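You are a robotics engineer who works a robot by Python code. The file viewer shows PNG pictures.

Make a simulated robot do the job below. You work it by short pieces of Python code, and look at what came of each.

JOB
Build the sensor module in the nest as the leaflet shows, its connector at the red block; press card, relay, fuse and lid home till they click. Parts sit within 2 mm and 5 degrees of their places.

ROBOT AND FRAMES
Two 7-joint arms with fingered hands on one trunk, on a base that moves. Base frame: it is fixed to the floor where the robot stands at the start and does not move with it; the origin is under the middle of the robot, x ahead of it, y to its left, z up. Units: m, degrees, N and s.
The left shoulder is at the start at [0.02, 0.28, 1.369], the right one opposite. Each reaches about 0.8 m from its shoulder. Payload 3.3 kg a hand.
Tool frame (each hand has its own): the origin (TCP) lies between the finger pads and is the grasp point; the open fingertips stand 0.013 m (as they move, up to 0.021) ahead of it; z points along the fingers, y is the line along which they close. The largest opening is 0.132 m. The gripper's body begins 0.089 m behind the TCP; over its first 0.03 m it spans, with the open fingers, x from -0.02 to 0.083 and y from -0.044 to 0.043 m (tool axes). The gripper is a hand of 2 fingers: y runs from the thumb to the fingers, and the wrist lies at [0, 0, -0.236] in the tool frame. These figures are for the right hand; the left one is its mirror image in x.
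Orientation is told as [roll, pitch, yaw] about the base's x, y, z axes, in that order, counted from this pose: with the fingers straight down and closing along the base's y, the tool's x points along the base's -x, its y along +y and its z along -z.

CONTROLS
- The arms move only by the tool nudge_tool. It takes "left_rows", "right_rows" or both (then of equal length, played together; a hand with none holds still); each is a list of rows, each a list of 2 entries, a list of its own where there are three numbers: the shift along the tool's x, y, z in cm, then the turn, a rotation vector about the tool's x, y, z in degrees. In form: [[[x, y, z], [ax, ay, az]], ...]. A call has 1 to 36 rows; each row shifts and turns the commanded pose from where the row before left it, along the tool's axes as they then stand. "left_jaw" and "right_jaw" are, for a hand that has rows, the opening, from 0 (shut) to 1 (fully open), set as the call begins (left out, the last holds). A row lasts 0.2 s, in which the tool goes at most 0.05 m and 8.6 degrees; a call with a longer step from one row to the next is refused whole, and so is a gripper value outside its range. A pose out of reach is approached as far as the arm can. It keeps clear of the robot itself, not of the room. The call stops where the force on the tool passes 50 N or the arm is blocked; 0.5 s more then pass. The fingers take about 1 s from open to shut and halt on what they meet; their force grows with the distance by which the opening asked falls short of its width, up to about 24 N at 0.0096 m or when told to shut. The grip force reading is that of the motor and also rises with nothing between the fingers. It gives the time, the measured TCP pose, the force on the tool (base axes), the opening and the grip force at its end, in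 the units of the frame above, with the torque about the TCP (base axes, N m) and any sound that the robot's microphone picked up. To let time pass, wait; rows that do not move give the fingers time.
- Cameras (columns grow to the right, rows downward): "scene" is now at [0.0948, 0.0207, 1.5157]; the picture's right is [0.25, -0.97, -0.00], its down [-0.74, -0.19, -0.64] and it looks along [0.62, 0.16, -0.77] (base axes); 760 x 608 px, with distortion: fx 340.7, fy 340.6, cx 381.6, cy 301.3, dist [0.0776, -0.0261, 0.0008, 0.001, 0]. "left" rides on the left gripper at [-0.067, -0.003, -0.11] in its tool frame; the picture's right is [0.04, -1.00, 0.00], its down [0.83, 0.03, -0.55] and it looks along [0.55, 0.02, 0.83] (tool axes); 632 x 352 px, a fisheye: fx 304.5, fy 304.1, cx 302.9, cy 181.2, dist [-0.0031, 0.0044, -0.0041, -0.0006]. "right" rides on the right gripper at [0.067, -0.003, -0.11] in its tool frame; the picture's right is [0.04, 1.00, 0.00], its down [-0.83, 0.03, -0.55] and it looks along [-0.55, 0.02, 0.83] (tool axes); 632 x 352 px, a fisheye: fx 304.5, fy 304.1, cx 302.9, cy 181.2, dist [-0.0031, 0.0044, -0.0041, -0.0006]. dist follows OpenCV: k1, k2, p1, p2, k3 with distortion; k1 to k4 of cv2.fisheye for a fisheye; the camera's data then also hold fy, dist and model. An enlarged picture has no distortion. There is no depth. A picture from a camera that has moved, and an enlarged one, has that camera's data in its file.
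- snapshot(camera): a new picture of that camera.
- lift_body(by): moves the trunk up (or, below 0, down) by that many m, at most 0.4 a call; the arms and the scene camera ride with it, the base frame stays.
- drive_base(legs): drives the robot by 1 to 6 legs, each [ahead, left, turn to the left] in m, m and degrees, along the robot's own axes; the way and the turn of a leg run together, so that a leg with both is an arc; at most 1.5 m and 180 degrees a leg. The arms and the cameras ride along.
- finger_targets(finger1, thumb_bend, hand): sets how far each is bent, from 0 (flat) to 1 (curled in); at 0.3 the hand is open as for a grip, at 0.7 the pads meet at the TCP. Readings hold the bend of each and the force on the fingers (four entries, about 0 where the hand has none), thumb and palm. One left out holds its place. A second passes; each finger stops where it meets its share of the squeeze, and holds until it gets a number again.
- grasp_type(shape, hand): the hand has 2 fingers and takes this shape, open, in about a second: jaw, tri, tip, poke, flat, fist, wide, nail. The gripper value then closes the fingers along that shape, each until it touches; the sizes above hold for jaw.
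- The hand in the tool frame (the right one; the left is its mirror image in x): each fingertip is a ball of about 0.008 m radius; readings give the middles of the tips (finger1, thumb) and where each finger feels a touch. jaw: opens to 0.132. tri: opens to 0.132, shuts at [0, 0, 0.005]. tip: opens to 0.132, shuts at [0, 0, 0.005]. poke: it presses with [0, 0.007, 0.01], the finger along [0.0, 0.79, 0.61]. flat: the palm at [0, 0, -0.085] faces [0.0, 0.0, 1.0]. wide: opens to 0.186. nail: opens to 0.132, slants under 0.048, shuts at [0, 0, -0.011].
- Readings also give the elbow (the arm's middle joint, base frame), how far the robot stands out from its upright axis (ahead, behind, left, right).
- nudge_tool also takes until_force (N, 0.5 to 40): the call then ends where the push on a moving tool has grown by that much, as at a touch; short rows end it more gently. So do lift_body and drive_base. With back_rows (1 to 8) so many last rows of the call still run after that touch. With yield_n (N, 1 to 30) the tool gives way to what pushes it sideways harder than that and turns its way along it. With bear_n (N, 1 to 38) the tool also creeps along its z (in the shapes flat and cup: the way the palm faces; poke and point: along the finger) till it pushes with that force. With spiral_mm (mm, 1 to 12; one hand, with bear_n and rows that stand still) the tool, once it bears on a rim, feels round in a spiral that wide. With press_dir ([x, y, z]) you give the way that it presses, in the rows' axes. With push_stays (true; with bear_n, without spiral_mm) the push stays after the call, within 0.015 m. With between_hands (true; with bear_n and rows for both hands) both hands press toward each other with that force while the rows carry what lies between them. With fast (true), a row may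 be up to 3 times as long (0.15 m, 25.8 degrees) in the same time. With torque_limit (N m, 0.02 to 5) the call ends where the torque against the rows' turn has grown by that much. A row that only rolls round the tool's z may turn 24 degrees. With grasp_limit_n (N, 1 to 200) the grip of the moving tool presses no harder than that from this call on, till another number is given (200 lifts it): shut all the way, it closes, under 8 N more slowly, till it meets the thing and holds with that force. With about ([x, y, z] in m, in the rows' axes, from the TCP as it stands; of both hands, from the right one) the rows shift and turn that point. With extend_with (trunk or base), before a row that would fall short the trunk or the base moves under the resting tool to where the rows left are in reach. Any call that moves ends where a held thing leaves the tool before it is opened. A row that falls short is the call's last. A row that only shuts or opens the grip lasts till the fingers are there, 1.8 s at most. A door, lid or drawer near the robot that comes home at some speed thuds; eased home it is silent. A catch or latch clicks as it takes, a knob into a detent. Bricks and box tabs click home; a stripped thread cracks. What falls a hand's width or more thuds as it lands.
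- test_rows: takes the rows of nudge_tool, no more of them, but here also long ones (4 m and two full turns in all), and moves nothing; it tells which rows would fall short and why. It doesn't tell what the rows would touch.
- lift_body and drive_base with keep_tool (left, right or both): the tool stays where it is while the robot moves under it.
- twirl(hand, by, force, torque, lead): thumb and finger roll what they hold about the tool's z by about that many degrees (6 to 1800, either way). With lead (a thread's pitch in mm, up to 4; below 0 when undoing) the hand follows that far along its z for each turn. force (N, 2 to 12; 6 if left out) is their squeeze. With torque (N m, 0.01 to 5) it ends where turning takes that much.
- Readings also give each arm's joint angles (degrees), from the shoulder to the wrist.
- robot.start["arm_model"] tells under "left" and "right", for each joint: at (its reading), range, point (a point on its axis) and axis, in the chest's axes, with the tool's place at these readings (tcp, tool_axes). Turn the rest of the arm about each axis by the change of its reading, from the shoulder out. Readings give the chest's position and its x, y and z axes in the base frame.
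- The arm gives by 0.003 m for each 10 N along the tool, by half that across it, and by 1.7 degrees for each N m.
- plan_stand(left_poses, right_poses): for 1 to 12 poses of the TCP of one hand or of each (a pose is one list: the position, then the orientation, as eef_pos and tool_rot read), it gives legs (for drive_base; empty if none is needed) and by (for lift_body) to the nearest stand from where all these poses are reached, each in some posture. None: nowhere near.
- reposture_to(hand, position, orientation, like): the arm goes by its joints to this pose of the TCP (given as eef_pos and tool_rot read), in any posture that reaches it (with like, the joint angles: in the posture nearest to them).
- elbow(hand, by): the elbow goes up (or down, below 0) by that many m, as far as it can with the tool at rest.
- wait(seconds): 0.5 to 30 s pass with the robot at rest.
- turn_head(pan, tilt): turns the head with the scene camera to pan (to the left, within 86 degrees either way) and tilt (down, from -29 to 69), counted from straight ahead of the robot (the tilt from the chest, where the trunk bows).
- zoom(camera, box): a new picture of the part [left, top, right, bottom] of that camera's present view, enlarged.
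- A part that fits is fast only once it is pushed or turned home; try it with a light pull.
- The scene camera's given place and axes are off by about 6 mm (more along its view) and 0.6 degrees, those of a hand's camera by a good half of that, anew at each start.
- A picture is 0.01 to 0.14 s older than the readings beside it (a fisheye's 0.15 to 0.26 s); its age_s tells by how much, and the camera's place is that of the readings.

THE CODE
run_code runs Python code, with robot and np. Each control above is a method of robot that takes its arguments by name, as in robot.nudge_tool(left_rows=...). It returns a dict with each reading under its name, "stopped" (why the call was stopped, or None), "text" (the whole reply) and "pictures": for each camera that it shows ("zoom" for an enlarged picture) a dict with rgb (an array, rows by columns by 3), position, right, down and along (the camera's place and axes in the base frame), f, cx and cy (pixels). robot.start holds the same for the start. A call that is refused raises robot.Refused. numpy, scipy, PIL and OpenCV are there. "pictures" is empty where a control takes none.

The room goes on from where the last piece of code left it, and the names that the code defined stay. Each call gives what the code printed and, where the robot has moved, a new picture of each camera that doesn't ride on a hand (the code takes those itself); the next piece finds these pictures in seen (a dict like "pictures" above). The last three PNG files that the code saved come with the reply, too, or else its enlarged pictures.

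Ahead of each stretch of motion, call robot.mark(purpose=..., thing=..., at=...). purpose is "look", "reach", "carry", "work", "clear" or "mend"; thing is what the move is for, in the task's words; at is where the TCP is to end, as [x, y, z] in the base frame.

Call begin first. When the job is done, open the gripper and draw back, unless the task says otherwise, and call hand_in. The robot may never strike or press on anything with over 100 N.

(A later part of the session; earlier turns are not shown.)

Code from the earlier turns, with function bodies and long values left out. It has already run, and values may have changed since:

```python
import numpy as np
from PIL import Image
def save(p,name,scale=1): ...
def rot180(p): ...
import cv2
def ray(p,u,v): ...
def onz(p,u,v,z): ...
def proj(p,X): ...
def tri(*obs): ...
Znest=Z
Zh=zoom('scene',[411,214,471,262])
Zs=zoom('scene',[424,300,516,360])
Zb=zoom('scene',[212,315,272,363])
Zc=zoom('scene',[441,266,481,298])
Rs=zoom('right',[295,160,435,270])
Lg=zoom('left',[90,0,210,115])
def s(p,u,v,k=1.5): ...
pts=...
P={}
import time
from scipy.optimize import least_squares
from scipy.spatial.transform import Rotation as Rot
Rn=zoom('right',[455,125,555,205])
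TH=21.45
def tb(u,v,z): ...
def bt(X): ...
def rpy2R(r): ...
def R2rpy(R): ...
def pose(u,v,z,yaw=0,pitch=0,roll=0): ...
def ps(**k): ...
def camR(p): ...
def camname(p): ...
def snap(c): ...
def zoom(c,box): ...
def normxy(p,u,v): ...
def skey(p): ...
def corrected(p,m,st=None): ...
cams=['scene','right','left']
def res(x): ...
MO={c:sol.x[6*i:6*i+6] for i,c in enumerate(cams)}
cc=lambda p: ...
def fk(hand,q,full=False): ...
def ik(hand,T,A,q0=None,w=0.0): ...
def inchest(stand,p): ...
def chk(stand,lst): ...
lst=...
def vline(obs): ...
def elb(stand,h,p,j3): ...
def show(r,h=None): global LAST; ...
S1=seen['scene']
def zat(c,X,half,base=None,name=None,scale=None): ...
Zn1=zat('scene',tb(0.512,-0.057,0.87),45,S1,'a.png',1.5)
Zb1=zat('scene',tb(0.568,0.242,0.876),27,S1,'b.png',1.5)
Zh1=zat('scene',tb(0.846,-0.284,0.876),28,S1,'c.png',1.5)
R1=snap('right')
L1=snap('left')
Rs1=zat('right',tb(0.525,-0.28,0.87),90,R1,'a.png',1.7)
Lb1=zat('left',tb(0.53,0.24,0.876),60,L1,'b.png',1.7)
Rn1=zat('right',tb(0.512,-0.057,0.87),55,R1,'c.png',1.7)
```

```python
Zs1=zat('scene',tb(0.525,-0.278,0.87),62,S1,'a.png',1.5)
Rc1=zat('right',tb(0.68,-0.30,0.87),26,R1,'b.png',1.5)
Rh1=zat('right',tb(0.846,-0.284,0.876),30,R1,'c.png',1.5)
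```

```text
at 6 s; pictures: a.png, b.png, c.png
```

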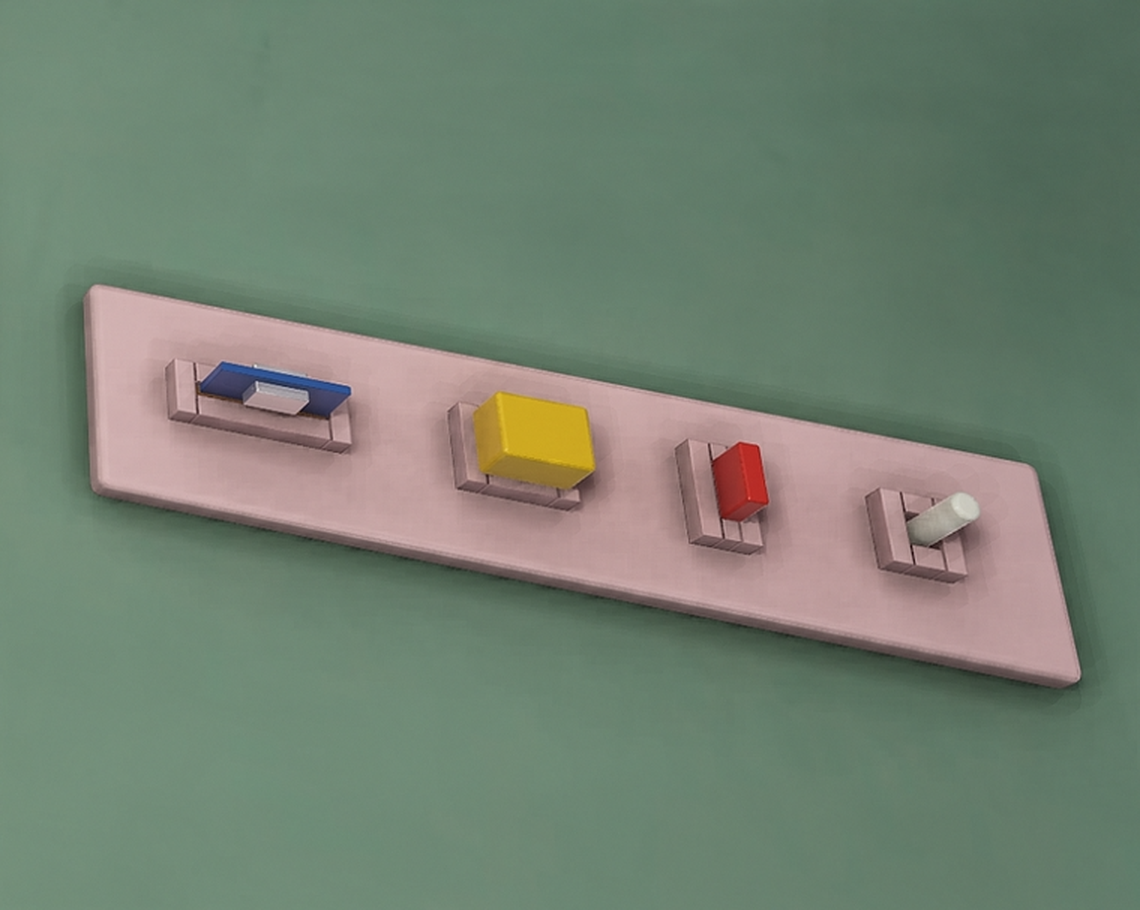

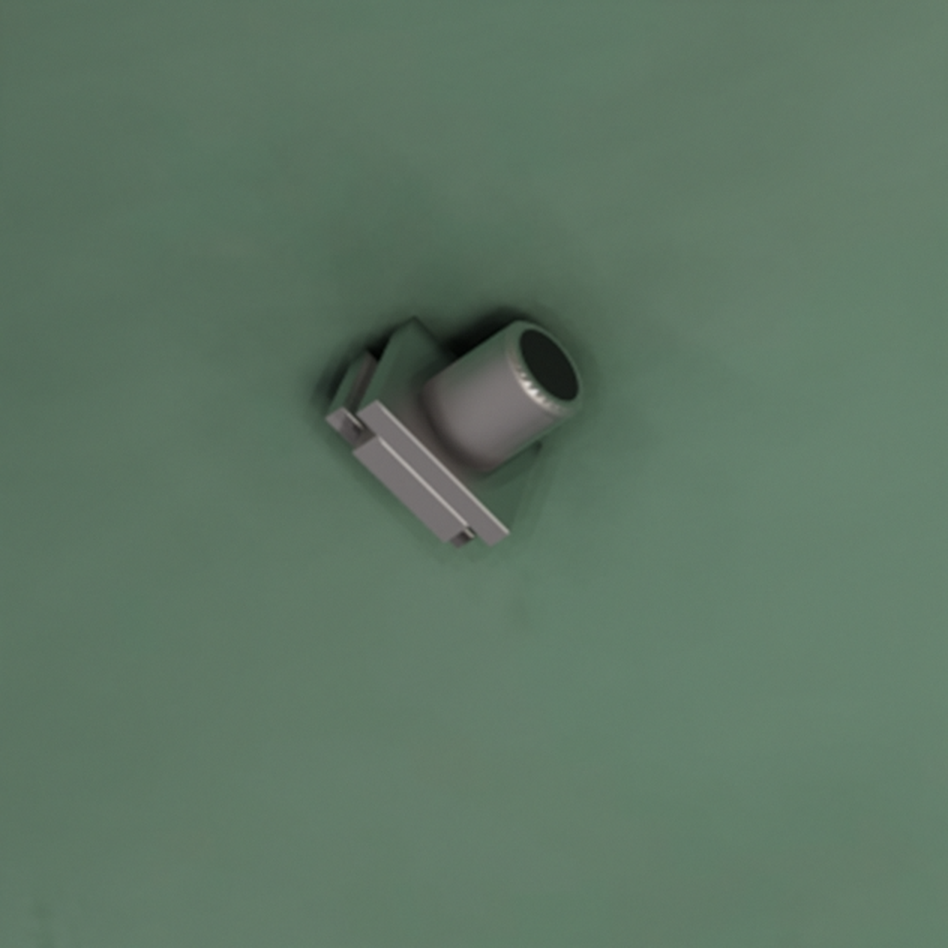

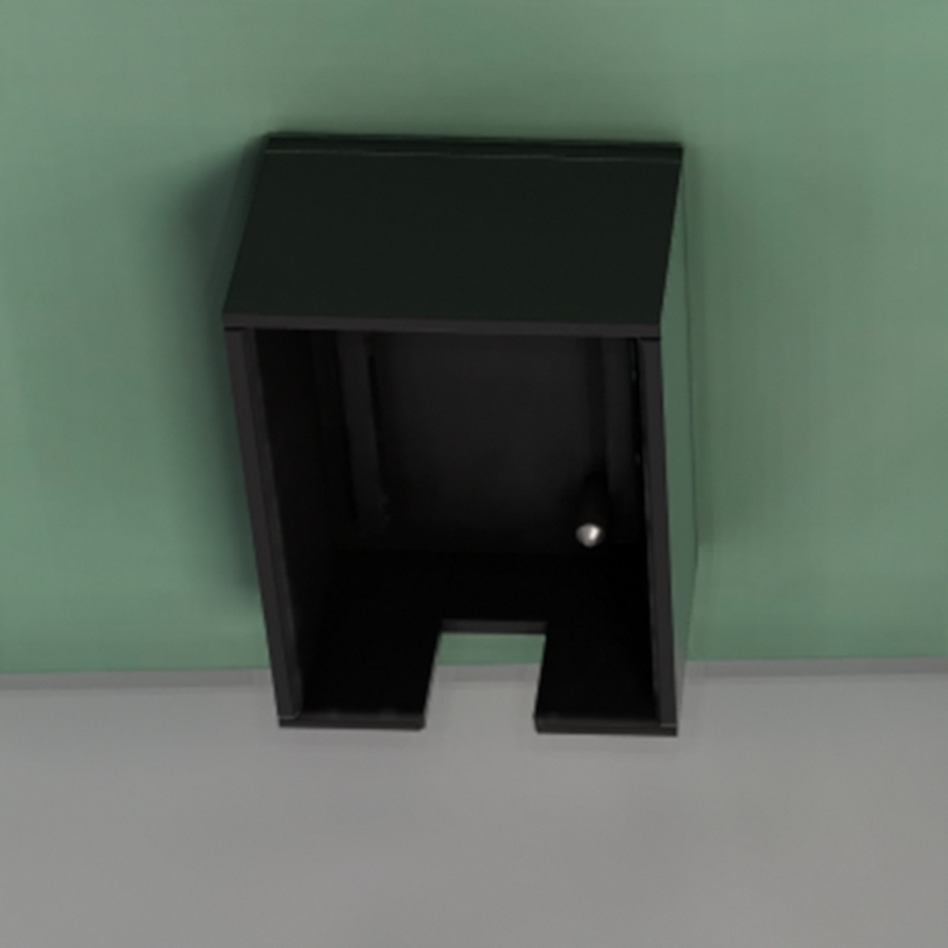

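```python
def add(k,*o): pts.setdefault(k,[]).extend(o)
def s7(p,u,v): return s(p,u,v,1.7)
add('screwFL',s(Zn1,162,577),s7(Rn1,901,337)); add('screwBL',s(Zn1,218,189),s7(Rn1,772,773)); add('screwFR',s(Zn1,955,739),s7(Rn1,105,361))
add('screwBR',(Znest,560,212),s(Zn1,968,335),s7(Rn1,57,792))
add('wallBL',s(Zn1,277,145),s7(Rn1,729,821)); add('wallFL',s(Zn1,211,617),s7(Rn1,882,290))
add('wallBR',(Znest,528,184),s(Zn1,926,268),s7(Rn1,110,838)); add('wallFR',(Znest,571,417),s(Zn1,906,757),s7(Rn1,176,312))
add('nfloorBL',s(Zn1,315,221),s7(Rn1,675,765),s(Rn,551,578)); add('nfloorFL',s7(Rn1,774,352),s(Rn,570,394)); 
pts.pop('nfloorFL'); 
add('nfloorBR',s(Zn1,865,326),(Znest,504,228))
add('pcb FL',s(Zb1,161,604),s7(Lb1,365,531)); add('pcb FR',s(Zb1,830,739),s7(Lb1,763,489)); add('pcb BR',s(Zb1,967,356),s7(Lb1,724,204)); add('pcb BL',s(Zb1,322,232),s7(Lb1,300,251))
add('pcb h1',s(Zb1,273,557),s7(Lb1,406,482)); add('pcb h2',s(Zb1,846,491),s7(Lb1,698,328))
add('ring',(Zb,251,159),s(Lg,243,236),s(Zb1,440,277),s7(Lb1,403,293))
add('blk BL',(Zb,175,180),s(Lg,227,302),s(Zb1,302,304),s7(Lb1,351,371))
add('blk BR',(Zb,245,176),s(Lg,264,276),s(Zb1,414,322),s7(Lb1,424,362))
add('blk FR',(Zb,234,231),s(Lg,303,331),s(Zb1,375,427),s7(Lb1,442,445))
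add('blk FL',(Zb,165,235),s(Lg,269,357),s(Zb1,257,406),s7(Lb1,369,453))
add('sock BL',(Zb,371,240),s(Lg,390,276),s(Zb1,597,497),s7(Lb1,571,402))
add('sock BR',(Zb,472,233),s(Lg,447,240),s(Zb1,765,529),s7(Lb1,676,390))
add('sock FR',(Zb,463,285),s(Lg,483,295),s(Zb1,724,632),s7(Lb1,686,465))
add('sock FL',(Zb,362,292),s(Lg,426,331),s(Zb1,557,599),s7(Lb1,583,475))
add('slot BL',(Zb,331,146),s(Lg,282,191),s(Zb1,578,283),s7(Lb1,481,255))
add('slot BR',(Zb,497,132),s(Lg,382,123),s(Zb1,858,335),s7(Lb1,667,235))
add('slot FL',(Zb,326,173),s(Lg,302,221),s(Zb1,556,338),s7(Lb1,489,302))
add('slot FR',s(Lg,401,155),s(Zb1,838,394),s7(Lb1,671,283))
add('fh FL',s(Zb1,386,596),s7(Lb1,489,505),(Zb,265,311),s(Lg,381,375))
add('fh BL',s(Zb1,439,466),s7(Lb1,472,409),(Zb,277,249))
add('fh BR',s(Zb1,511,479),s7(Lb1,521,404),(Zb,321,246))
add('fh FR',s(Zb1,459,610),s7(Lb1,536,500),(Zb,310,308))
add('gas BL',s(Zb1,231,800),s7(Lb1,473,629)); add('gas BR',s7(Lb1,789,588)); add('gas FR',s7(Lb1,852,1029)); add('gas FL',s7(Lb1,570,1069))
add('mat BL',s(Zb1,226,111),s7(Lb1,171,144)); add('mat BR',(Zb,657,86),s7(Lb1,796,65))
add('pipe top',s(Zs1,965,506),s7(Rs1,298,543))
add('strip FL',s(Zs1,93,486),s7(Rs1,1026,403)); add('strip BL',s(Zs1,90,285),s7(Rs1,1029,599)); add('strip BR',s(Zs1,1037,466),s7(Rs1,245,622)); add('strip FR',s(Zs1,1081,676),s7(Rs1,187,429))
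add('card L',(Zs,129,291),s(Rs,790,438),s(Zs1,220,366),s7(Rs1,943,522)); add('card R',(Zs,217,284),s(Rs,682,464),s(Zs1,350,390),s7(Rs1,828,526))
add('relay BL',(Zs,309,257),s(Rs,560,516),s(Zs1,497,391),s7(Rs1,698,560)); add('relay BR',(Zs,369,252),s(Rs,491,531),s(Zs1,588,408),s7(Rs1,621,563))
add('relay FR',(Zs,380,285),s(Zs1,595,469),s7(Rs1,611,500)); add('relay FL',(Zs,319,290),s(Zs1,502,453),s7(Rs1,690,498))
add('fuse B',(Zs,475,245),s(Rs,360,562),s(Zs1,750,443),s7(Rs1,483,563)); add('fuse F',(Zs,485,276),s(Zs1,759,503),s7(Rs1,470,508))
add('hous FL',s(Zh1,390,610),s(Rh1,660,323)); add('hous FR',s(Zh1,907,711),s(Rh1,223,314)); add('hous BR',s(Zh1,857,173),s(Rh1,278,727)); add('hous BL',(Zh,237,141),s(Zh1,371,80),s(Rh1,678,736))
add('hous FLb',s(Zh1,293,776),s(Rh1,683,146)); add('hous FRb',s(Rh1,267,135)); add('pin',s(Zh1,437,317),s(Rh1,588,537))
add('notch Lb',(Zh,316,204),s(Zh1,495,220),s(Rh1,546,621)); add('notch Rb',(Zh,378,202),s(Zh1,622,243),s(Rh1,441,619))
add('conn face',s(Rc1,549,365))
add('conn a',(Zc,342,228),s(Rc1,509,532)); add('conn b',(Zc,443,300),s(Rc1,376,400)); add('conn c',(Zc,422,378),s(Rc1,416,317)); add('conn d',(Zc,454,268),s(Rc1,352,452)); add('conn e',(Zc,473,294),s(Rc1,326,417)); add('conn f',(Zc,382,220),s(Rc1,446,542))
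add('conn g',(Zc,454,291),s(Rc1,357,411)); add('conn h',(Zc,354,219),s(Rc1,491,545))
level=[['strip FL','strip BL','strip BR','strip FR','mat FL','mat FR','mat BL','mat BR'],['lid dot','lid BR','lid BL'],['pcb FL','pcb FR','pcb BR','pcb BL','pcb h1','pcb h2'],['hous FL','hous FR','hous BR','hous BL'],['screwFL','screwBL','screwFR','screwBR'],['wallFL','wallBL','wallFR','wallBR'],['hous FLb','hous FRb']]
from scipy.sparse import lil_matrix
ST={}; EXTRA=[]
def BA(verbose=None):
    global MO,ST,SD
    names=[k for k in pts if len(pts[k])>=2]; sts=[]; rep={}
    O=[]
    for i,k in enumerate(names):
        for p,u,v in pts[k]:
            key=skey(p)
            if key not in rep: rep[key]=p; sts.append(key)
            O.append((i,sts.index(key),normxy(p,u,v),max(1.2/p['f'],0.0003) if p['cam']=='scene' else max(1.0/p['f'],0.0005)))
    I=np.array([o[0] for o in O]);J=np.array([o[1] for o in O]);N=np.array([o[2] for o in O]);SG=np.array([o[3] for o in O])
    Rs_=np.array([camR(rep[k]) for k in sts]);Os=np.array([rep[k]['position'] for k in sts]);ci=np.array([cams.index(k[0]) for k in sts]);ns=len(sts)
    LV=[[names.index(k) for k in g if k in names] for g in level]
    def res(x,parts=False):
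        m=x[:18].reshape(3,6); st=x[18:18+6*ns].reshape(-1,6); X=x[18+6*ns:].reshape(-1,3)
        o=Os+np.einsum('nij,nj->ni',Rs_,m[ci,:3])+st[:,:3]
        R=Rot.from_rotvec(st[:,3:]).as_matrix()@Rs_@Rot.from_rotvec(m[ci,3:]).as_matrix()
        d=np.einsum('nji,nj->ni',R[J],X[I]-o[J]); L=np.linalg.norm(d,axis=1)[:,None]; e=(d/L-N)/SG[:,None]
        if parts: return np.linalg.norm((d/L-N)*L,axis=1)*1000
        n2=(e**2).sum(1); e=e*np.sqrt(2*4*(np.sqrt(1+n2/4)-1)/np.maximum(n2,1e-9)+(n2<1e-9))[:,None]
        r=[e.ravel(),(m/np.array([[.004,.004,.006,.007,.007,.007],[.002,.002,.003,.004,.004,.004],[.002,.002,.003,.004,.004,.004]])).ravel(),(st/np.array([.0006]*3+[.0015]*3)).ravel()]
        for g in LV: r.append((X[g,2]-X[g,2].mean())/0.0003)
        Xd=dict(zip(names,X))
        for f in EXTRA: r.append(np.atleast_1d(f(Xd)))
        return np.concatenate(r)
    x0=np.concatenate([MO[c] for c in cams]+[ST.get(k,np.zeros(6)) for k in sts]+[tri(*[(cc(p),u,v) for p,u,v in pts[k]])[0] for k in names])
    sol=least_squares(res,x0,x_scale=0.001,max_nfev=25)
    x=sol.x; sd=np.sqrt(np.diag(np.linalg.inv(sol.jac.T@sol.jac)))
    MO={c:x[6*i:6*i+6] for i,c in enumerate(cams)}; ST={k:x[18+6*i:24+6*i] for i,k in enumerate(sts)}
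    print('cost',round(sol.cost,1),'n',len(O))
    for i,c in enumerate(cams): print(c,np.round(MO[c]*1000,1),'+-',np.round(sd[6*i:6*i+6]*1000,1))
    for k in sts: print('  st',k[0],np.round(bt(k[1:4]),3),np.round(ST[k]*1000,1))
    e=res(x,True)
    for i,k in enumerate(names):
        P[k]=x[18+6*ns+3*i:21+6*ns+3*i]
        if verbose is True or (verbose and k.startswith(tuple(verbose))): print(f'{k:10s}',np.round(bt(P[k])*1000,1),np.round(sd[18+6*ns+3*i:21+6*ns+3*i]*1000,1),np.round(e[I==i],1))
def cc(p): return corrected(p,MO[p['cam']],ST.get(skey(p)))
for k in ('legfoot',): pts.pop(k)
t0=time.time(); BA(True); print(time.time()-t0)
```

```text
cost 69.3 n 262
scene [ 4.6 -0.7 -1.8 -1.4  4.3 -6.1] +- [1.6 1.8 2.  2.3 2.1 2.2]
right [2.1 0.8 2.1 0.  0.3 5. ] +- [1.7 1.5 1.9 2.1 2.1 2.1]
left [ 1.7  0.4  0.4  1.4  1.8 -0.1] +- [1.4 1.6 1.9 3.  2.7 2.6]
  st scene [ 0.096 -0.015  1.516] [ 0.2  0.3  0.1 -0.5  0.4 -0.1]
  st right [ 0.219 -0.274  1.208] [-0.2 -0.3  0.1 -0.6  0.3 -0. ]
  st scene [0.273 0.01  1.516] [-0.  -0.4 -0.1  0.3 -0.4  0.2]
  st right [ 0.47  -0.198  1.208] [ 0.1  0.5 -0.1  1.1  0.1 -0.6]
  st left [0.467 0.029 1.266] [-0.1 -0.3  0.1 -0.5  0.2  0.1]
  st left [0.612 0.168 1.265] [-0.   0.2 -0.1  0.4 -0.3  0. ]
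strip FL   [ 503.4 -188.2  865. ] [1.9 1.6 2.2] [0.5 0.6 0.4 0.3]
strip BL   [ 542.8 -188.4  865.3] [1.9 1.6 2.2] [0.3 0.4 0.2 0.4]
strip BR   [ 544.2 -367.7  865.3] [2.3 2.  2.2] [0.2 0.4 0.9 0.2]
strip FR   [ 504.7 -367.8  865.1] [2.2 2.  2.2] [0.3 0.4 1.2 0.2]
pipe top   [ 523.8 -340.1  889.3] [2.2 1.9 2.3] [0.2 0.1 0.1 0.2]
lid dot    [ 582.  -442.9  867.6] [2.8 2.2 2.7] [0.  0.2]
lid FL     [ 554.4 -429.2  867.4] [3.1 2.2 3.2] [0.1 0.7]
lid FR     [ 555.3 -483.6  866.6] [3.6 2.5 3.5] [0.1 0.5]
lid BR     [ 635.3 -483.   867.6] [3.1 2.3 2.7] [0.  0.2]
lid BL     [ 635.3 -429.4  867.6] [2.9 2.1 2.7] [0.  0.2]
hous FL    [ 804.7 -254.7  892. ] [2.7 1.9 2.4] [0.1 2.  0.1 0.1]
hous FR    [ 801.8 -309.5  891.9] [2.8 2.  2.5] [0.2 1.  0.1 0. ]
hous BR    [ 882.5 -314.2  891.9] [3.2 2.1 2.5] [0.2 0.7 0.  0.1]
hous FLb   [ 804.2 -254.7  860.8] [2.8 1.9 2.6] [0.3 0.8 0.2 0.1]
hous FRb   [ 800.9 -309.8  860.8] [3.  2.  2.6] [0.2 0.5 0.1]
pin        [ 868.  -272.2  872.1] [3.2 2.  2.6] [0.2 0.3 0.1 0.1]
conn face  [ 667.4 -289.7  868.4] [2.4 1.8 2.4] [0.1 0.2 0. ]
pcb FL     [546.2 273.2 875.2] [1.6 1.6 2.2] [0.1 0.1 0.2 0.2]
pcb FR     [546.  205.4 875. ] [1.6 1.5 2.2] [0.3 0.3 0.1 0.2]
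pcb BR     [587.7 205.5 875.1] [1.6 1.5 2.2] [0.2 0.2 0.  0. ]
pcb BL     [587.8 273.3 875.2] [1.6 1.7 2.2] [0.1 0.1 0.  0. ]
pcb h1     [553.  264.4 875.2] [1.6 1.6 2.2] [0.  0.1 0.1 0.3]
pcb h2     [571.1 212.3 875.2] [1.6 1.5 2.2] [0.1 0.2 0.1 0.2]
gas BL     [528.5 258.6 875.6] [1.5 1.6 2.2] [0.2 0.4 0.1 0.2]
gas BR     [529.1 203.9 871. ] [1.5 1.5 2.2] [0.1 0.1 3.1 0.2]
gas FR     [447.3 203.  870.7] [1.5 1.4 2.3] [0.  0.1 1.1 0. ]
gas FL     [446.5 257.6 875.7] [1.5 1.5 2.3] [0.  0.1 1.3 0.2]
mat FL     [434.4 290.9 865.2] [1.4 1.5 2.2] [0.  0.2 0.9]
mat FR     [434.7 190.7 865. ] [1.4 1.4 2.2] [0.1 0.6 1.3]
mat BL     [603.9 292.3 865.2] [1.7 1.7 2.2] [0.  0.2 0.1 0.2]
shelfFL    [390.  385.4 306. ] [2.2 3.3 7.2] [0.1 1.4]
screwFL    [482.4  -2.3 875.4] [1.6 1.3 2.2] [0.1 0.3 0.  0.1]
screwBL    [540.5  -1.9 875.5] [1.7 1.4 2.2] [0.2 0.3 0.1 0. ]
screwFR    [ 483.  -114.4  875.4] [1.7 1.5 2.2] [0.2 1.2 0.1 0.2]
wallBL     [546.6  -9.5 881.2] [1.7 1.4 2.2] [0.2 0.3 0.  0.3]
wallFL     [476.7 -10.1 880.9] [1.6 1.3 2.2] [0.1 0.1 0.2 0.1]
screwBR    [ 541.1 -114.   875.4] [1.8 1.5 2.2] [0.1 0.1 0. ]
wallBR     [ 547.1 -106.3  881.1] [1.8 1.5 2.2] [0.2 0.3 0.2]
wallFR     [ 477.4 -106.8  880.9] [1.7 1.4 2.2] [0.3 0.1 0.1]
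nfloorBL   [539.1 -16.9 874.5] [1.7 1.4 2.3] [0.2 0.1 0.2]
nfloorBR   [541.2 -99.7 870.6] [2.  1.5 2.8] [0. 0.]
ring       [581.  256.3 884.3] [1.6 1.6 2.2] [0.1 0.1 0.1 0.1]
blk BL     [571.7 265.1 892.1] [1.6 1.6 2.2] [0.3 0.4 0.1 0.2]
blk BR     [572.  253.7 891.7] [1.6 1.6 2.2] [0.2 0.3 0.3 0.1]
blk FR     [560.3 253.4 892. ] [1.6 1.6 2.2] [0.4 0.3 0.4 0.2]
blk FL     [560.2 265.  892.3] [1.6 1.6 2.2] [0.1 0.4 0.1 0.1]
sock BL    [562.9 233.7 881.4] [1.6 1.6 2.2] [0.1 0.2 0.1 0. ]
sock BR    [563.  216.7 880.9] [1.6 1.5 2.2] [0.2 0.2 0.1 0. ]
sock FR    [551.9 216.9 881. ] [1.6 1.5 2.2] [0.2 0.2 0.1 0.1]
sock FL    [551.9 233.8 881.3] [1.6 1.5 2.2] [0.1 0.3 0.1 0.1]
slot BL    [584.7 243.8 881.1] [1.6 1.6 2.2] [0.1 0.2 0.1 0.2]
slot BR    [584.7 214.7 881.1] [1.6 1.6 2.2] [0.1 0.4 0.2 0.3]
slot FL    [578.3 243.7 881.7] [1.6 1.6 2.2] [0.1 0.2 0.2 0.1]
slot FR    [578.3 214.8 881.1] [1.6 1.6 2.3] [0.4 0.1 0.2]
fh FL      [549.  249.8 882. ] [1.6 1.6 2.2] [0.4 0.3 0.3 0.3]
fh BL      [563.3 250.1 880.7] [1.6 1.6 2.2] [0.1 0.2 0.1]
fh BR      [563.2 242.5 880.8] [1.6 1.6 2.2] [0.2 0.6 0.1]
fh FR      [548.9 242.2 881.9] [1.6 1.6 2.2] [0.3 0.1 0.3]
mat BR     [604.6 192.5 865. ] [1.7 1.6 2.2] [0.1 0.1]
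card L     [ 523.  -206.2  887.3] [1.9 1.6 2.3] [0.2 0.3 0.3 0.3]
card R     [ 523.  -230.1  887.1] [2.  1.7 2.3] [0.2 0.2 0.3 0.1]
relay BL   [ 529.3 -258.   886.4] [2.  1.7 2.3] [0.3 0.4 0.2 0.2]
relay BR   [ 529.2 -274.4  886.4] [2.  1.7 2.3] [0.1 0.4 0.3 0.2]
relay FR   [ 517.3 -274.   887.6] [2.1 1.8 2.4] [0.1 0.2 0.3]
relay FL   [ 517.2 -257.3  887.7] [2.  1.7 2.4] [0.4 0.3 0.7]
fuse B     [ 529.1 -304.4  885.2] [2.1 1.8 2.3] [0.2 0.2 0.2 0.5]
fuse F     [ 518.3 -304.1  885.6] [2.1 1.8 2.5] [0.1 0.2 0.1]
hous BL    [ 885.9 -259.2  892. ] [3.1 2.  2.5] [0.1 0.1 0. ]
notch Lb   [ 882.6 -279.4  874.7] [3.4 2.  2.8] [0. 0. 0.]
notch Rb   [ 883.1 -294.5  873.6] [3.5 2.  2.8] [0. 0. 0.]
conn a     [ 683.6 -294.9  877.2] [2.7 1.9 2.8] [0.1 0.1]
conn b     [ 666.  -306.4  877.8] [2.6 1.9 2.7] [0. 0.]
conn c     [ 665.7 -306.1  860.1] [2.6 1.9 2.7] [0.3 0.1]
conn d     [ 672.5 -310.1  877.8] [2.6 1.9 2.7] [0.1 0. ]
conn e     [ 670.7 -313.7  873.3] [2.6 1.9 2.7] [0.2 0.1]
conn f     [ 685.4 -302.3  876.2] [2.7 1.9 2.8] [0.1 0.1]
conn g     [ 666.7 -308.3  878.9] [2.6 1.9 2.7] [0.1 0. ]
conn h     [ 685.  -297.1  877.5] [2.7 1.9 2.8] [0.2 0.1]
1.7525100708007812
at 6 s; pictures: none, as the robot has not moved
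```

```python
from scipy.spatial.transform import Slerp
RT=Rot.from_euler('z',TH,degrees=True).as_matrix()
def TR(yaw=0,pitch=0,roll=0): return rpy2R([roll,pitch,TH+yaw])
def cur(h): return np.array(LAST[h+'_eef_pos']),rpy2R(LAST[h+'_tool_rot'])
def path(start,wps,vmax=0.04,wmax=8.0,blend=0.03,nmin=2,ease=True):
    # wps: list of (pos,R); rounded corners, eased speed
    Pp=[np.array(start[0])]+[np.array(w[0]) for w in wps]; Rr=Rot.from_matrix([start[1]]+[w[1] for w in wps])
    n=len(Pp); seg=[max(np.linalg.norm(Pp[i+1]-Pp[i]),1e-6) for i in range(n-1)]
    ang=[np.degrees((Rr[i].inv()*Rr[i+1]).magnitude()) for i in range(n-1)]
    S=np.concatenate([[0],np.cumsum([max(a/vmax,b/wmax) for a,b in zip(seg,ang)])]); tt=np.linspace(0,S[-1],1500)
    pos=np.stack([np.interp(tt,S,[p[k] for p in Pp]) for k in range(3)],1); sl=Slerp(S,Rr); tq=tt.copy()
    for i in range(1,n-1):
        b=blend[i-1] if isinstance(blend,(list,tuple)) else blend
        d0=min(b,seg[i-1]*(0.5 if i>1 else 0.9))/seg[i-1]*(S[i]-S[i-1]); d1=min(b,seg[i]*(0.5 if i<n-2 else 0.9))/seg[i]*(S[i+1]-S[i])
        if b<=0: continue
        A=Pp[i]+(Pp[i-1]-Pp[i])*d0/(S[i]-S[i-1]); B=Pp[i]+(Pp[i+1]-Pp[i])*d1/(S[i+1]-S[i]); m=(tt>S[i]-d0)&(tt<S[i]+d1)
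        w=np.where(tt[m]<S[i],0.5*(tt[m]-S[i]+d0)/d0,0.5+0.5*(tt[m]-S[i])/d1)[:,None]; pos[m]=(1-w)**2*A+2*w*(1-w)*Pp[i]+w**2*B
    N=max(nmin,int(np.ceil(S[-1]*(1.3 if ease else 1)+(1 if ease else 0))))
    x=np.arange(1,N+1)/N
    if ease:
        a=0.22; f=np.where(x<a,x**2/(2*a),np.where(x>1-a,1-a-(1-x)**2/(2*a),x-a/2))/(1-a)
    else: f=x
    ts=np.clip(f*S[-1],0,S[-1]); out=[(np.array([np.interp(t,tt,pos[:,k]) for k in range(3)]),sl([t]).as_matrix()[0]) for t in ts]
    return out
def torows(start,poses):
    p,R=start; rows=[]
    for q,Q in poses:
        rows.append([[round(float(x),4) for x in R.T@(q-p)*100],[round(float(x),3) for x in Rot.from_matrix(R.T@Q).as_rotvec(degrees=True)]]); p,R=q,Q
    return rows
def mk(h,wps,start=None,**k):
    st=start or cur(h); return torows(st,path(st,wps,**k))
def test(h,rows):
    r=robot.test_rows(**{h+'_rows':rows}); print('test',len(rows),'rows:',r['text'][:600])
def go(h,rows,jaw=None,**k):
    a={h+'_rows':rows}
    if jaw is not None: a[h+'_jaw']=float(jaw)
    r=robot.nudge_tool(**a,**k); show(r,h); return r
def mark(purpose,thing,X): robot.mark(purpose=purpose,thing=thing,at=[round(float(x),4) for x in X])
Z0=[[0,0,0],[0,0,0]]
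hc=np.mean([P[k] for k in('hous FL','hous FR','hous BL','hous BR')],0); d=bt(P['hous BL']+P['hous BR']-P['hous FL']-P['hous FR']); hy=np.degrees(np.arctan2(d[1],d[0])); print(bt(hc),hy)
Rh=TR(hy,-40); hcont=np.array([hc[0],hc[1],0.882]); hT=hcont-0.012*Rh[:,2]
pre=hT-0.03*Rh[:,2]+[0,0,0.025]
print(bt(hT),bt(pre))
DZ=0.205
rows=mk('right',[(pre+[0,0,DZ],Rh)]); test('right',rows)
test('right',mk('right',[(pre+[0,0,DZ],Rh),(hT+[0,0,DZ],Rh)]))
st=(0.1785,-0.004,-3.15,1.3689-DZ)
chk(st,lst[4:])
```

```text
[ 0.8437 -0.2844  0.892 ] -3.244340197603123
[ 0.836  -0.284   0.8912] [ 0.8168 -0.2829  0.9392]
test 11 rows: every row is in reach
right fingertips at the last pose, as now bent (base frame): [[0.842, 0.104, 1.141], [0.889, -0.036, 1.141]]
test 13 rows: every row is in reach
right fingertips at the last pose, as now bent (base frame): [[0.861, 0.11, 1.093], [0.907, -0.03, 1.093]]
nest90t      r d=0.353 err=0.0 [ 102.   24. -109.  112.  -43.    8.   -3.]
nest0        r d=0.401 err=0.0 [ 113.   -5. -111.   95.  -65.   21.   97.]
nest0hi      r d=0.402 err=0.0 [ 122.   -4. -106.   93.  -69.   31.   96.]
nest90       r d=0.417 err=0.0 [ 113.  -11. -110.   89.  -66.   23.    7.]
nest-90      r d=0.401 err=16.5 [101.  -5. -97.  83. -84.  16. 172.]
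card         r d=0.351 err=0.0 [ 115.   22. -120.  111.  -63.   14.   83.]
pipe         r d=0.349 err=0.0 [ 119.   41. -129.  111.  -65.   14.   63.]
conn         r d=0.500 err=0.0 [ 106.    9. -141.   53.  -58.   41.   -4.]
lid          r d=0.451 err=0.0 [ 115.   39. -142.   77.  -60.   26.   34.]
lid90        r d=0.451 err=0.0 [ 115.   39. -141.   77.  -60.   26.  -57.]
pcb          l d=0.357 err=0.0 [ 118.   36. -126.  109.  -65.   15.  -18.]
pcb-         l d=0.357 err=44.0 [ 131.   19. -147.  120.  -44.   11. -172.]
pcbN         l d=0.430 err=0.0 [ 113.  -15. -111.   84.  -65.   25.   13.]
gas          l d=0.283 err=0.0 [ 116.   36. -122.  130.  -65.    6.  -87.]
gas180       l d=0.283 err=0.0 [ 116.   36. -122.  130.  -65.    6.   93.]
gasN         l d=0.446 err=0.0 [ 114.  -19. -110.   77.  -67.   28.   11.]
at 6 s; pictures: scene
```

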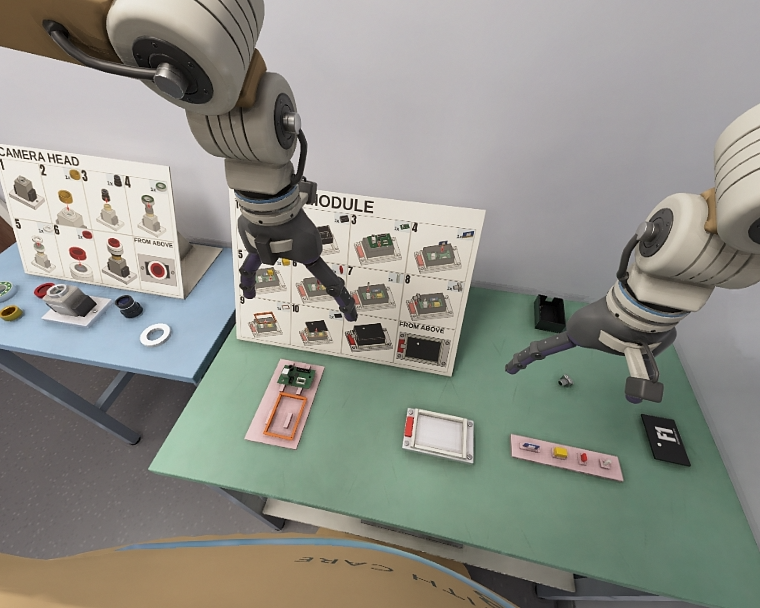

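```python
mark('reach','housing',hT)
r=go('right',mk('right',[(pre+[0,0,DZ],Rh)]),jaw=0.66)
r=robot.lift_body(by=-DZ); show(r)
print(r['chest axes'])
```

```text
t 9.3 stopped: None
  right tab [ 0.8133 -0.2848  1.1441] rot [  0.   -40.2   -3.15] F [-0.1, 0.2, 0.4] M [0.0, 0.0, 0.0] w 0.084 gf 0.0
    q [106.6, 20.3, -121.6, 70.2, -45.5, -8.8, 52.7] elbow [ 0.4509 -0.3798  1.4372] tips [[0.0001, 0.0514, 0.0052], [0.0002, -0.0521, 0.0047]]
   ["right joints allow a turn about the tool's z of: [320.0, -240.0]", 'stops so far: 1']
   chest [ 0.1833 -0.0042  1.3695]
t 12.3 stopped: None
  left tab [0.5447 0.1759 0.9498] rot [ 0.    0.1  -3.15] F [-0.1, 0.9, 0.0] M [0.01, 0.02, 0.0] w 0.1321 gf 0.1
    q [115.2, 28.0, -98.9, 113.5, -83.8, 19.4, -95.1] elbow [0.4772 0.3726 1.2656] tips [[0.0002, 0.0738, 0.005], [-0.0004, -0.0748, 0.0042]]
  right tab [ 0.8131 -0.2854  0.9406] rot [ -0.1  -39.9   -3.15] F [0.4, -1.0, -0.5] M [-0.01, 0.0, 0.02] w 0.084 gf 0.1
    q [91.2, 25.7, -82.7, 67.3, -63.0, -28.3, 32.2] elbow [ 0.4567 -0.4045  1.1669] tips [[0.0001, 0.0514, 0.0052], [0.0002, -0.0521, 0.0047]]
   ['stops so far: 1']
   chest [ 0.1883 -0.0074  1.1663]
[[0.9488, 0.3133, -0.0389], [-0.3136, 0.9496, 0.0001], [0.0369, 0.0121, 0.9992]]
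at 12 s; pictures: scene
```

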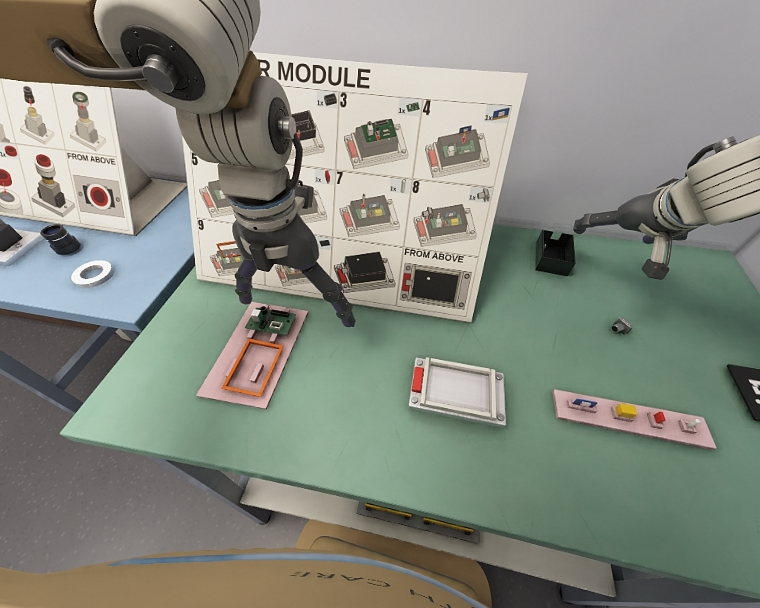

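```python
S2=seen['scene']; S2['cam']='scene'
R2=snap('right'); L2=snap('left')
def over(p,Xs,name,k=1.5,segs=None,gamma=1):
    rgb=p['rgb']
    if gamma!=1: rgb=(255*(rgb/255.)**gamma).astype(np.uint8)
    im=cv2.resize(rgb,None,fx=k,fy=k,interpolation=cv2.INTER_CUBIC); q=cc(p)
    if len(Xs):
        for u,v in proj(q,np.array(Xs)):
            if abs(u)<5000 and abs(v)<5000: cv2.drawMarker(im,(int(round((u+.5)*k-.5)),int(round((v+.5)*k-.5))),(255,0,255),cv2.MARKER_CROSS,9,1)
    for sg in (segs or []):
        w=(proj(q,np.array(sg))+.5)*k-.5
        if np.abs(w).max()<8000: cv2.polylines(im,[np.round(w*16).astype(np.int32)],False,(0,255,255),1,cv2.LINE_AA,4)
    Image.fromarray(im).save(name)
Rh2=zat('right',hc-[0,0,0.012],85,R2); HP=[P[k] for k in P if k.startswith(('hous','notch','pin'))]
over(Rh2,HP,'a.png')
Zh2=zat('scene',hc-[0,0,0.005],42,S2); over(Zh2,HP,'b.png')
save(R2,'c.png',2)
```

```text
at 12 s; pictures: a.png, b.png, c.png
```

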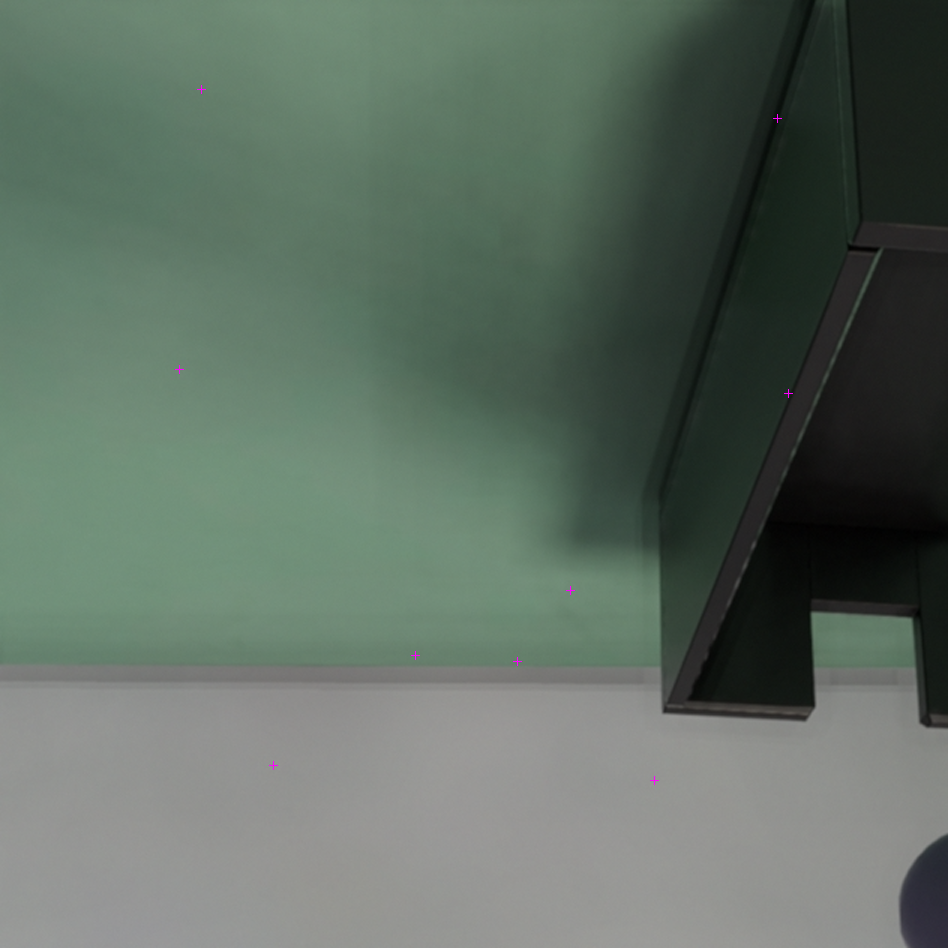

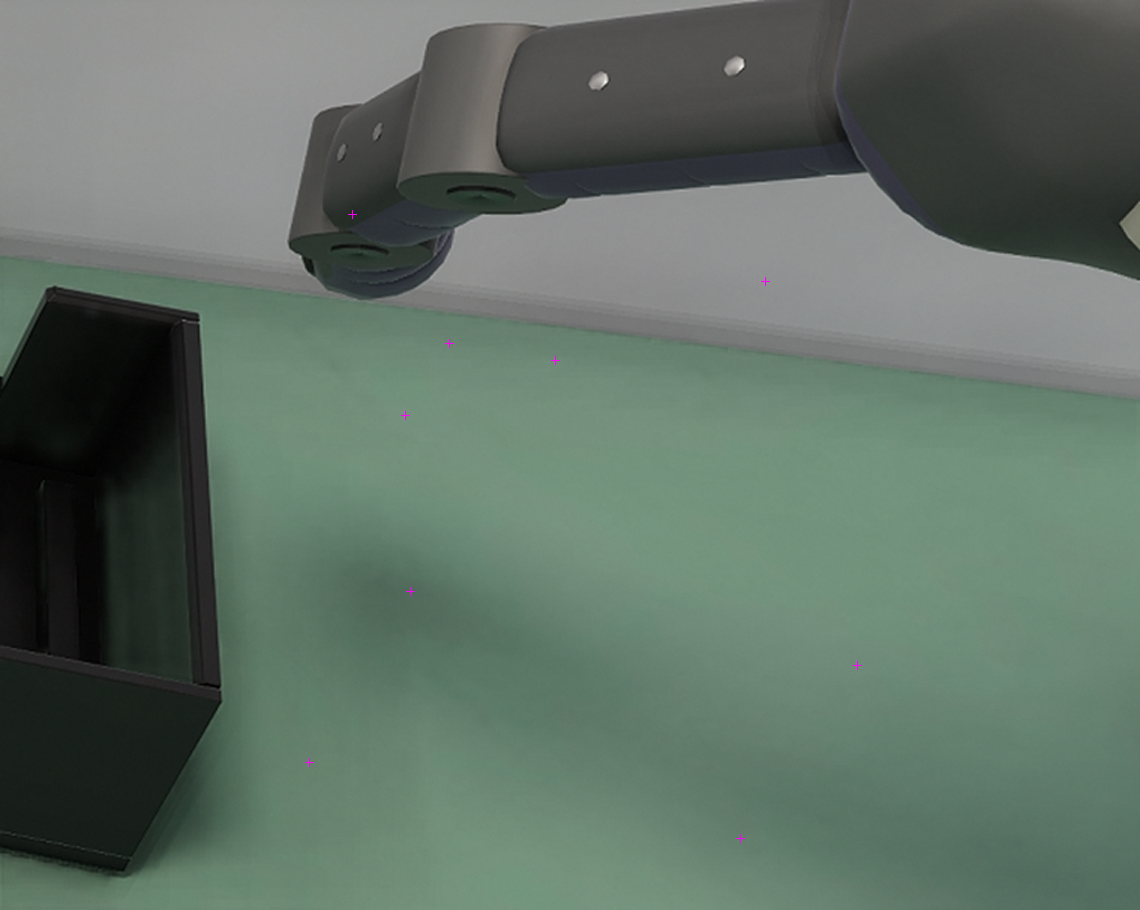

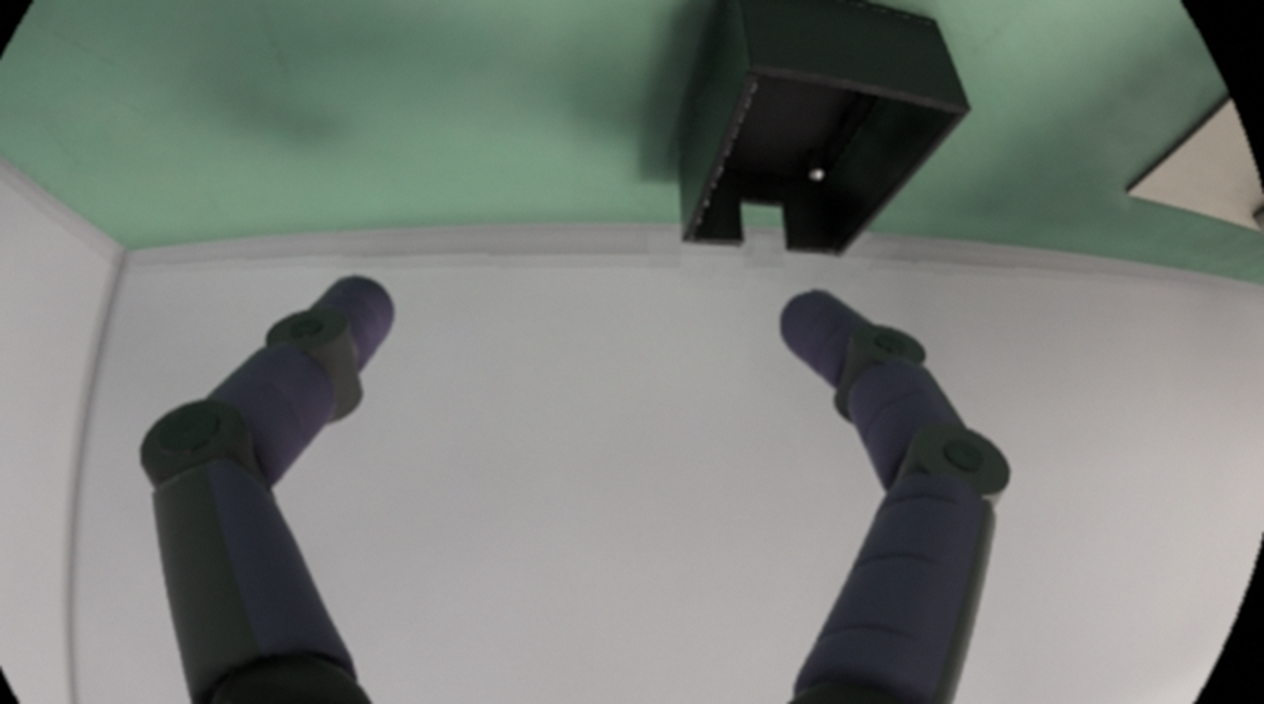

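```python
Zn2=zat('scene',tb(0.512,-0.057,0.87),58,S2); over(Zn2,[P[k] for k in P if k.startswith(('screw','wall','nfloor'))],'a.png')
Lb2=zat('left',tb(0.567,0.24,0.878),85,L2); PP=[P[k] for k in P if k.startswith(('pcb','blk','sock','slot','fh','ring','gas','mat'))]; over(Lb2,PP,'b.png',1.7)
Zb2=zat('scene',tb(0.567,0.24,0.878),34,S2); over(Zb2,PP,'c.png')
```

```text
at 12 s; pictures: a.png, b.png, c.png
```

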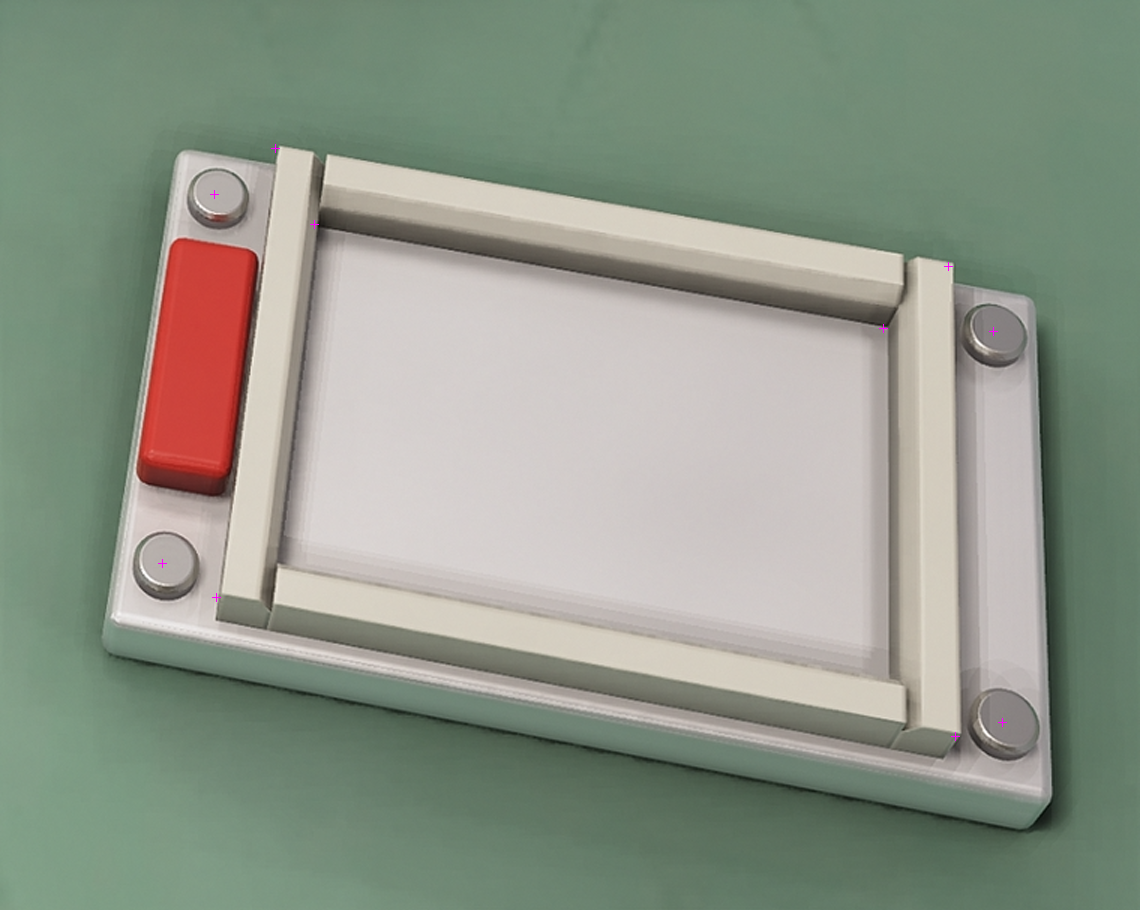

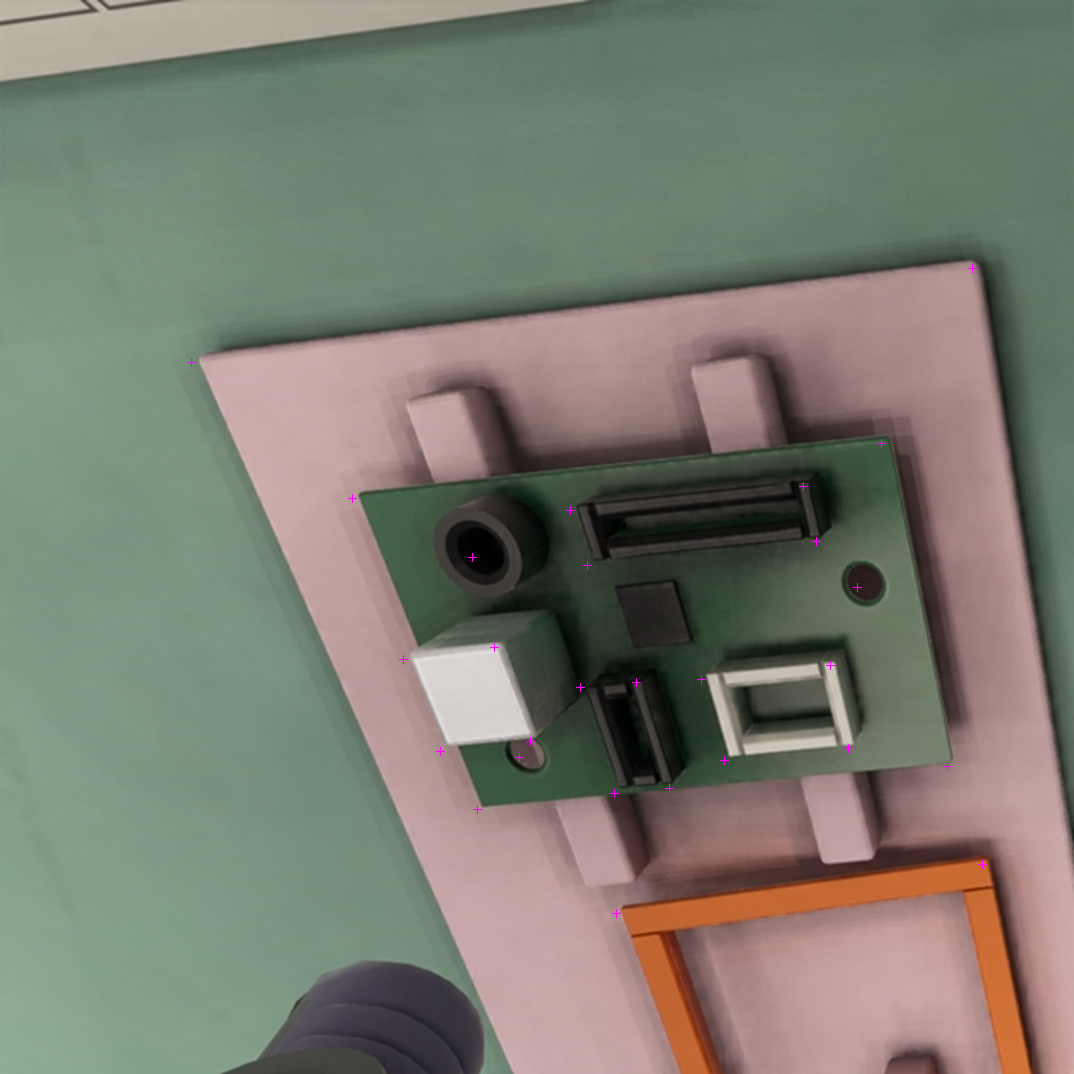

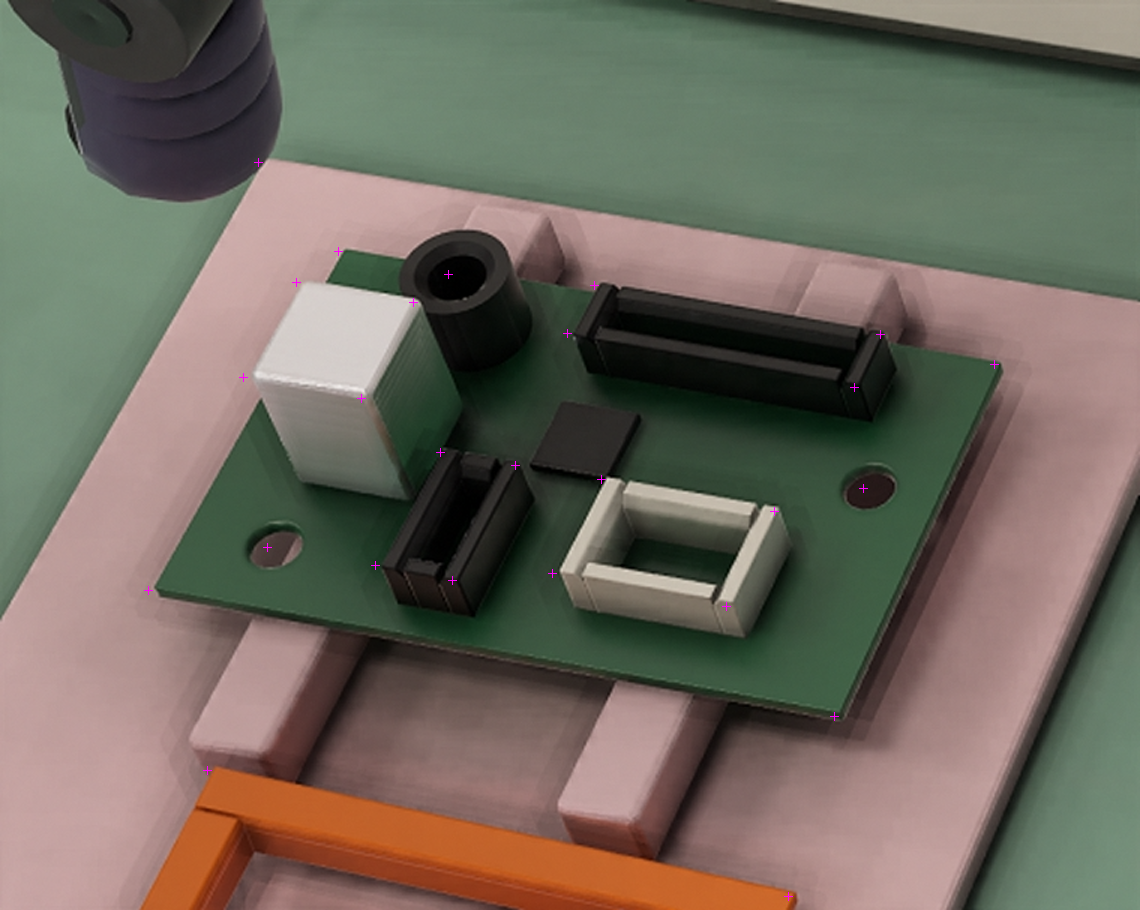

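```python
Zh2=zoom('scene',[522,222,592,278]); save(Zh2,'a.png',1.5)
Rh2=zoom('right',[325,0,500,140]); save(Rh2,'b.png',1.7)
Zs2=zat('scene',tb(0.525,-0.278,0.87),90,S2); over(Zs2,[P[k] for k in P if k.startswith(('strip','card','relay','fuse','pipe'))],'c.png')
```

```text
at 12 s; pictures: a.png, b.png, c.png
```

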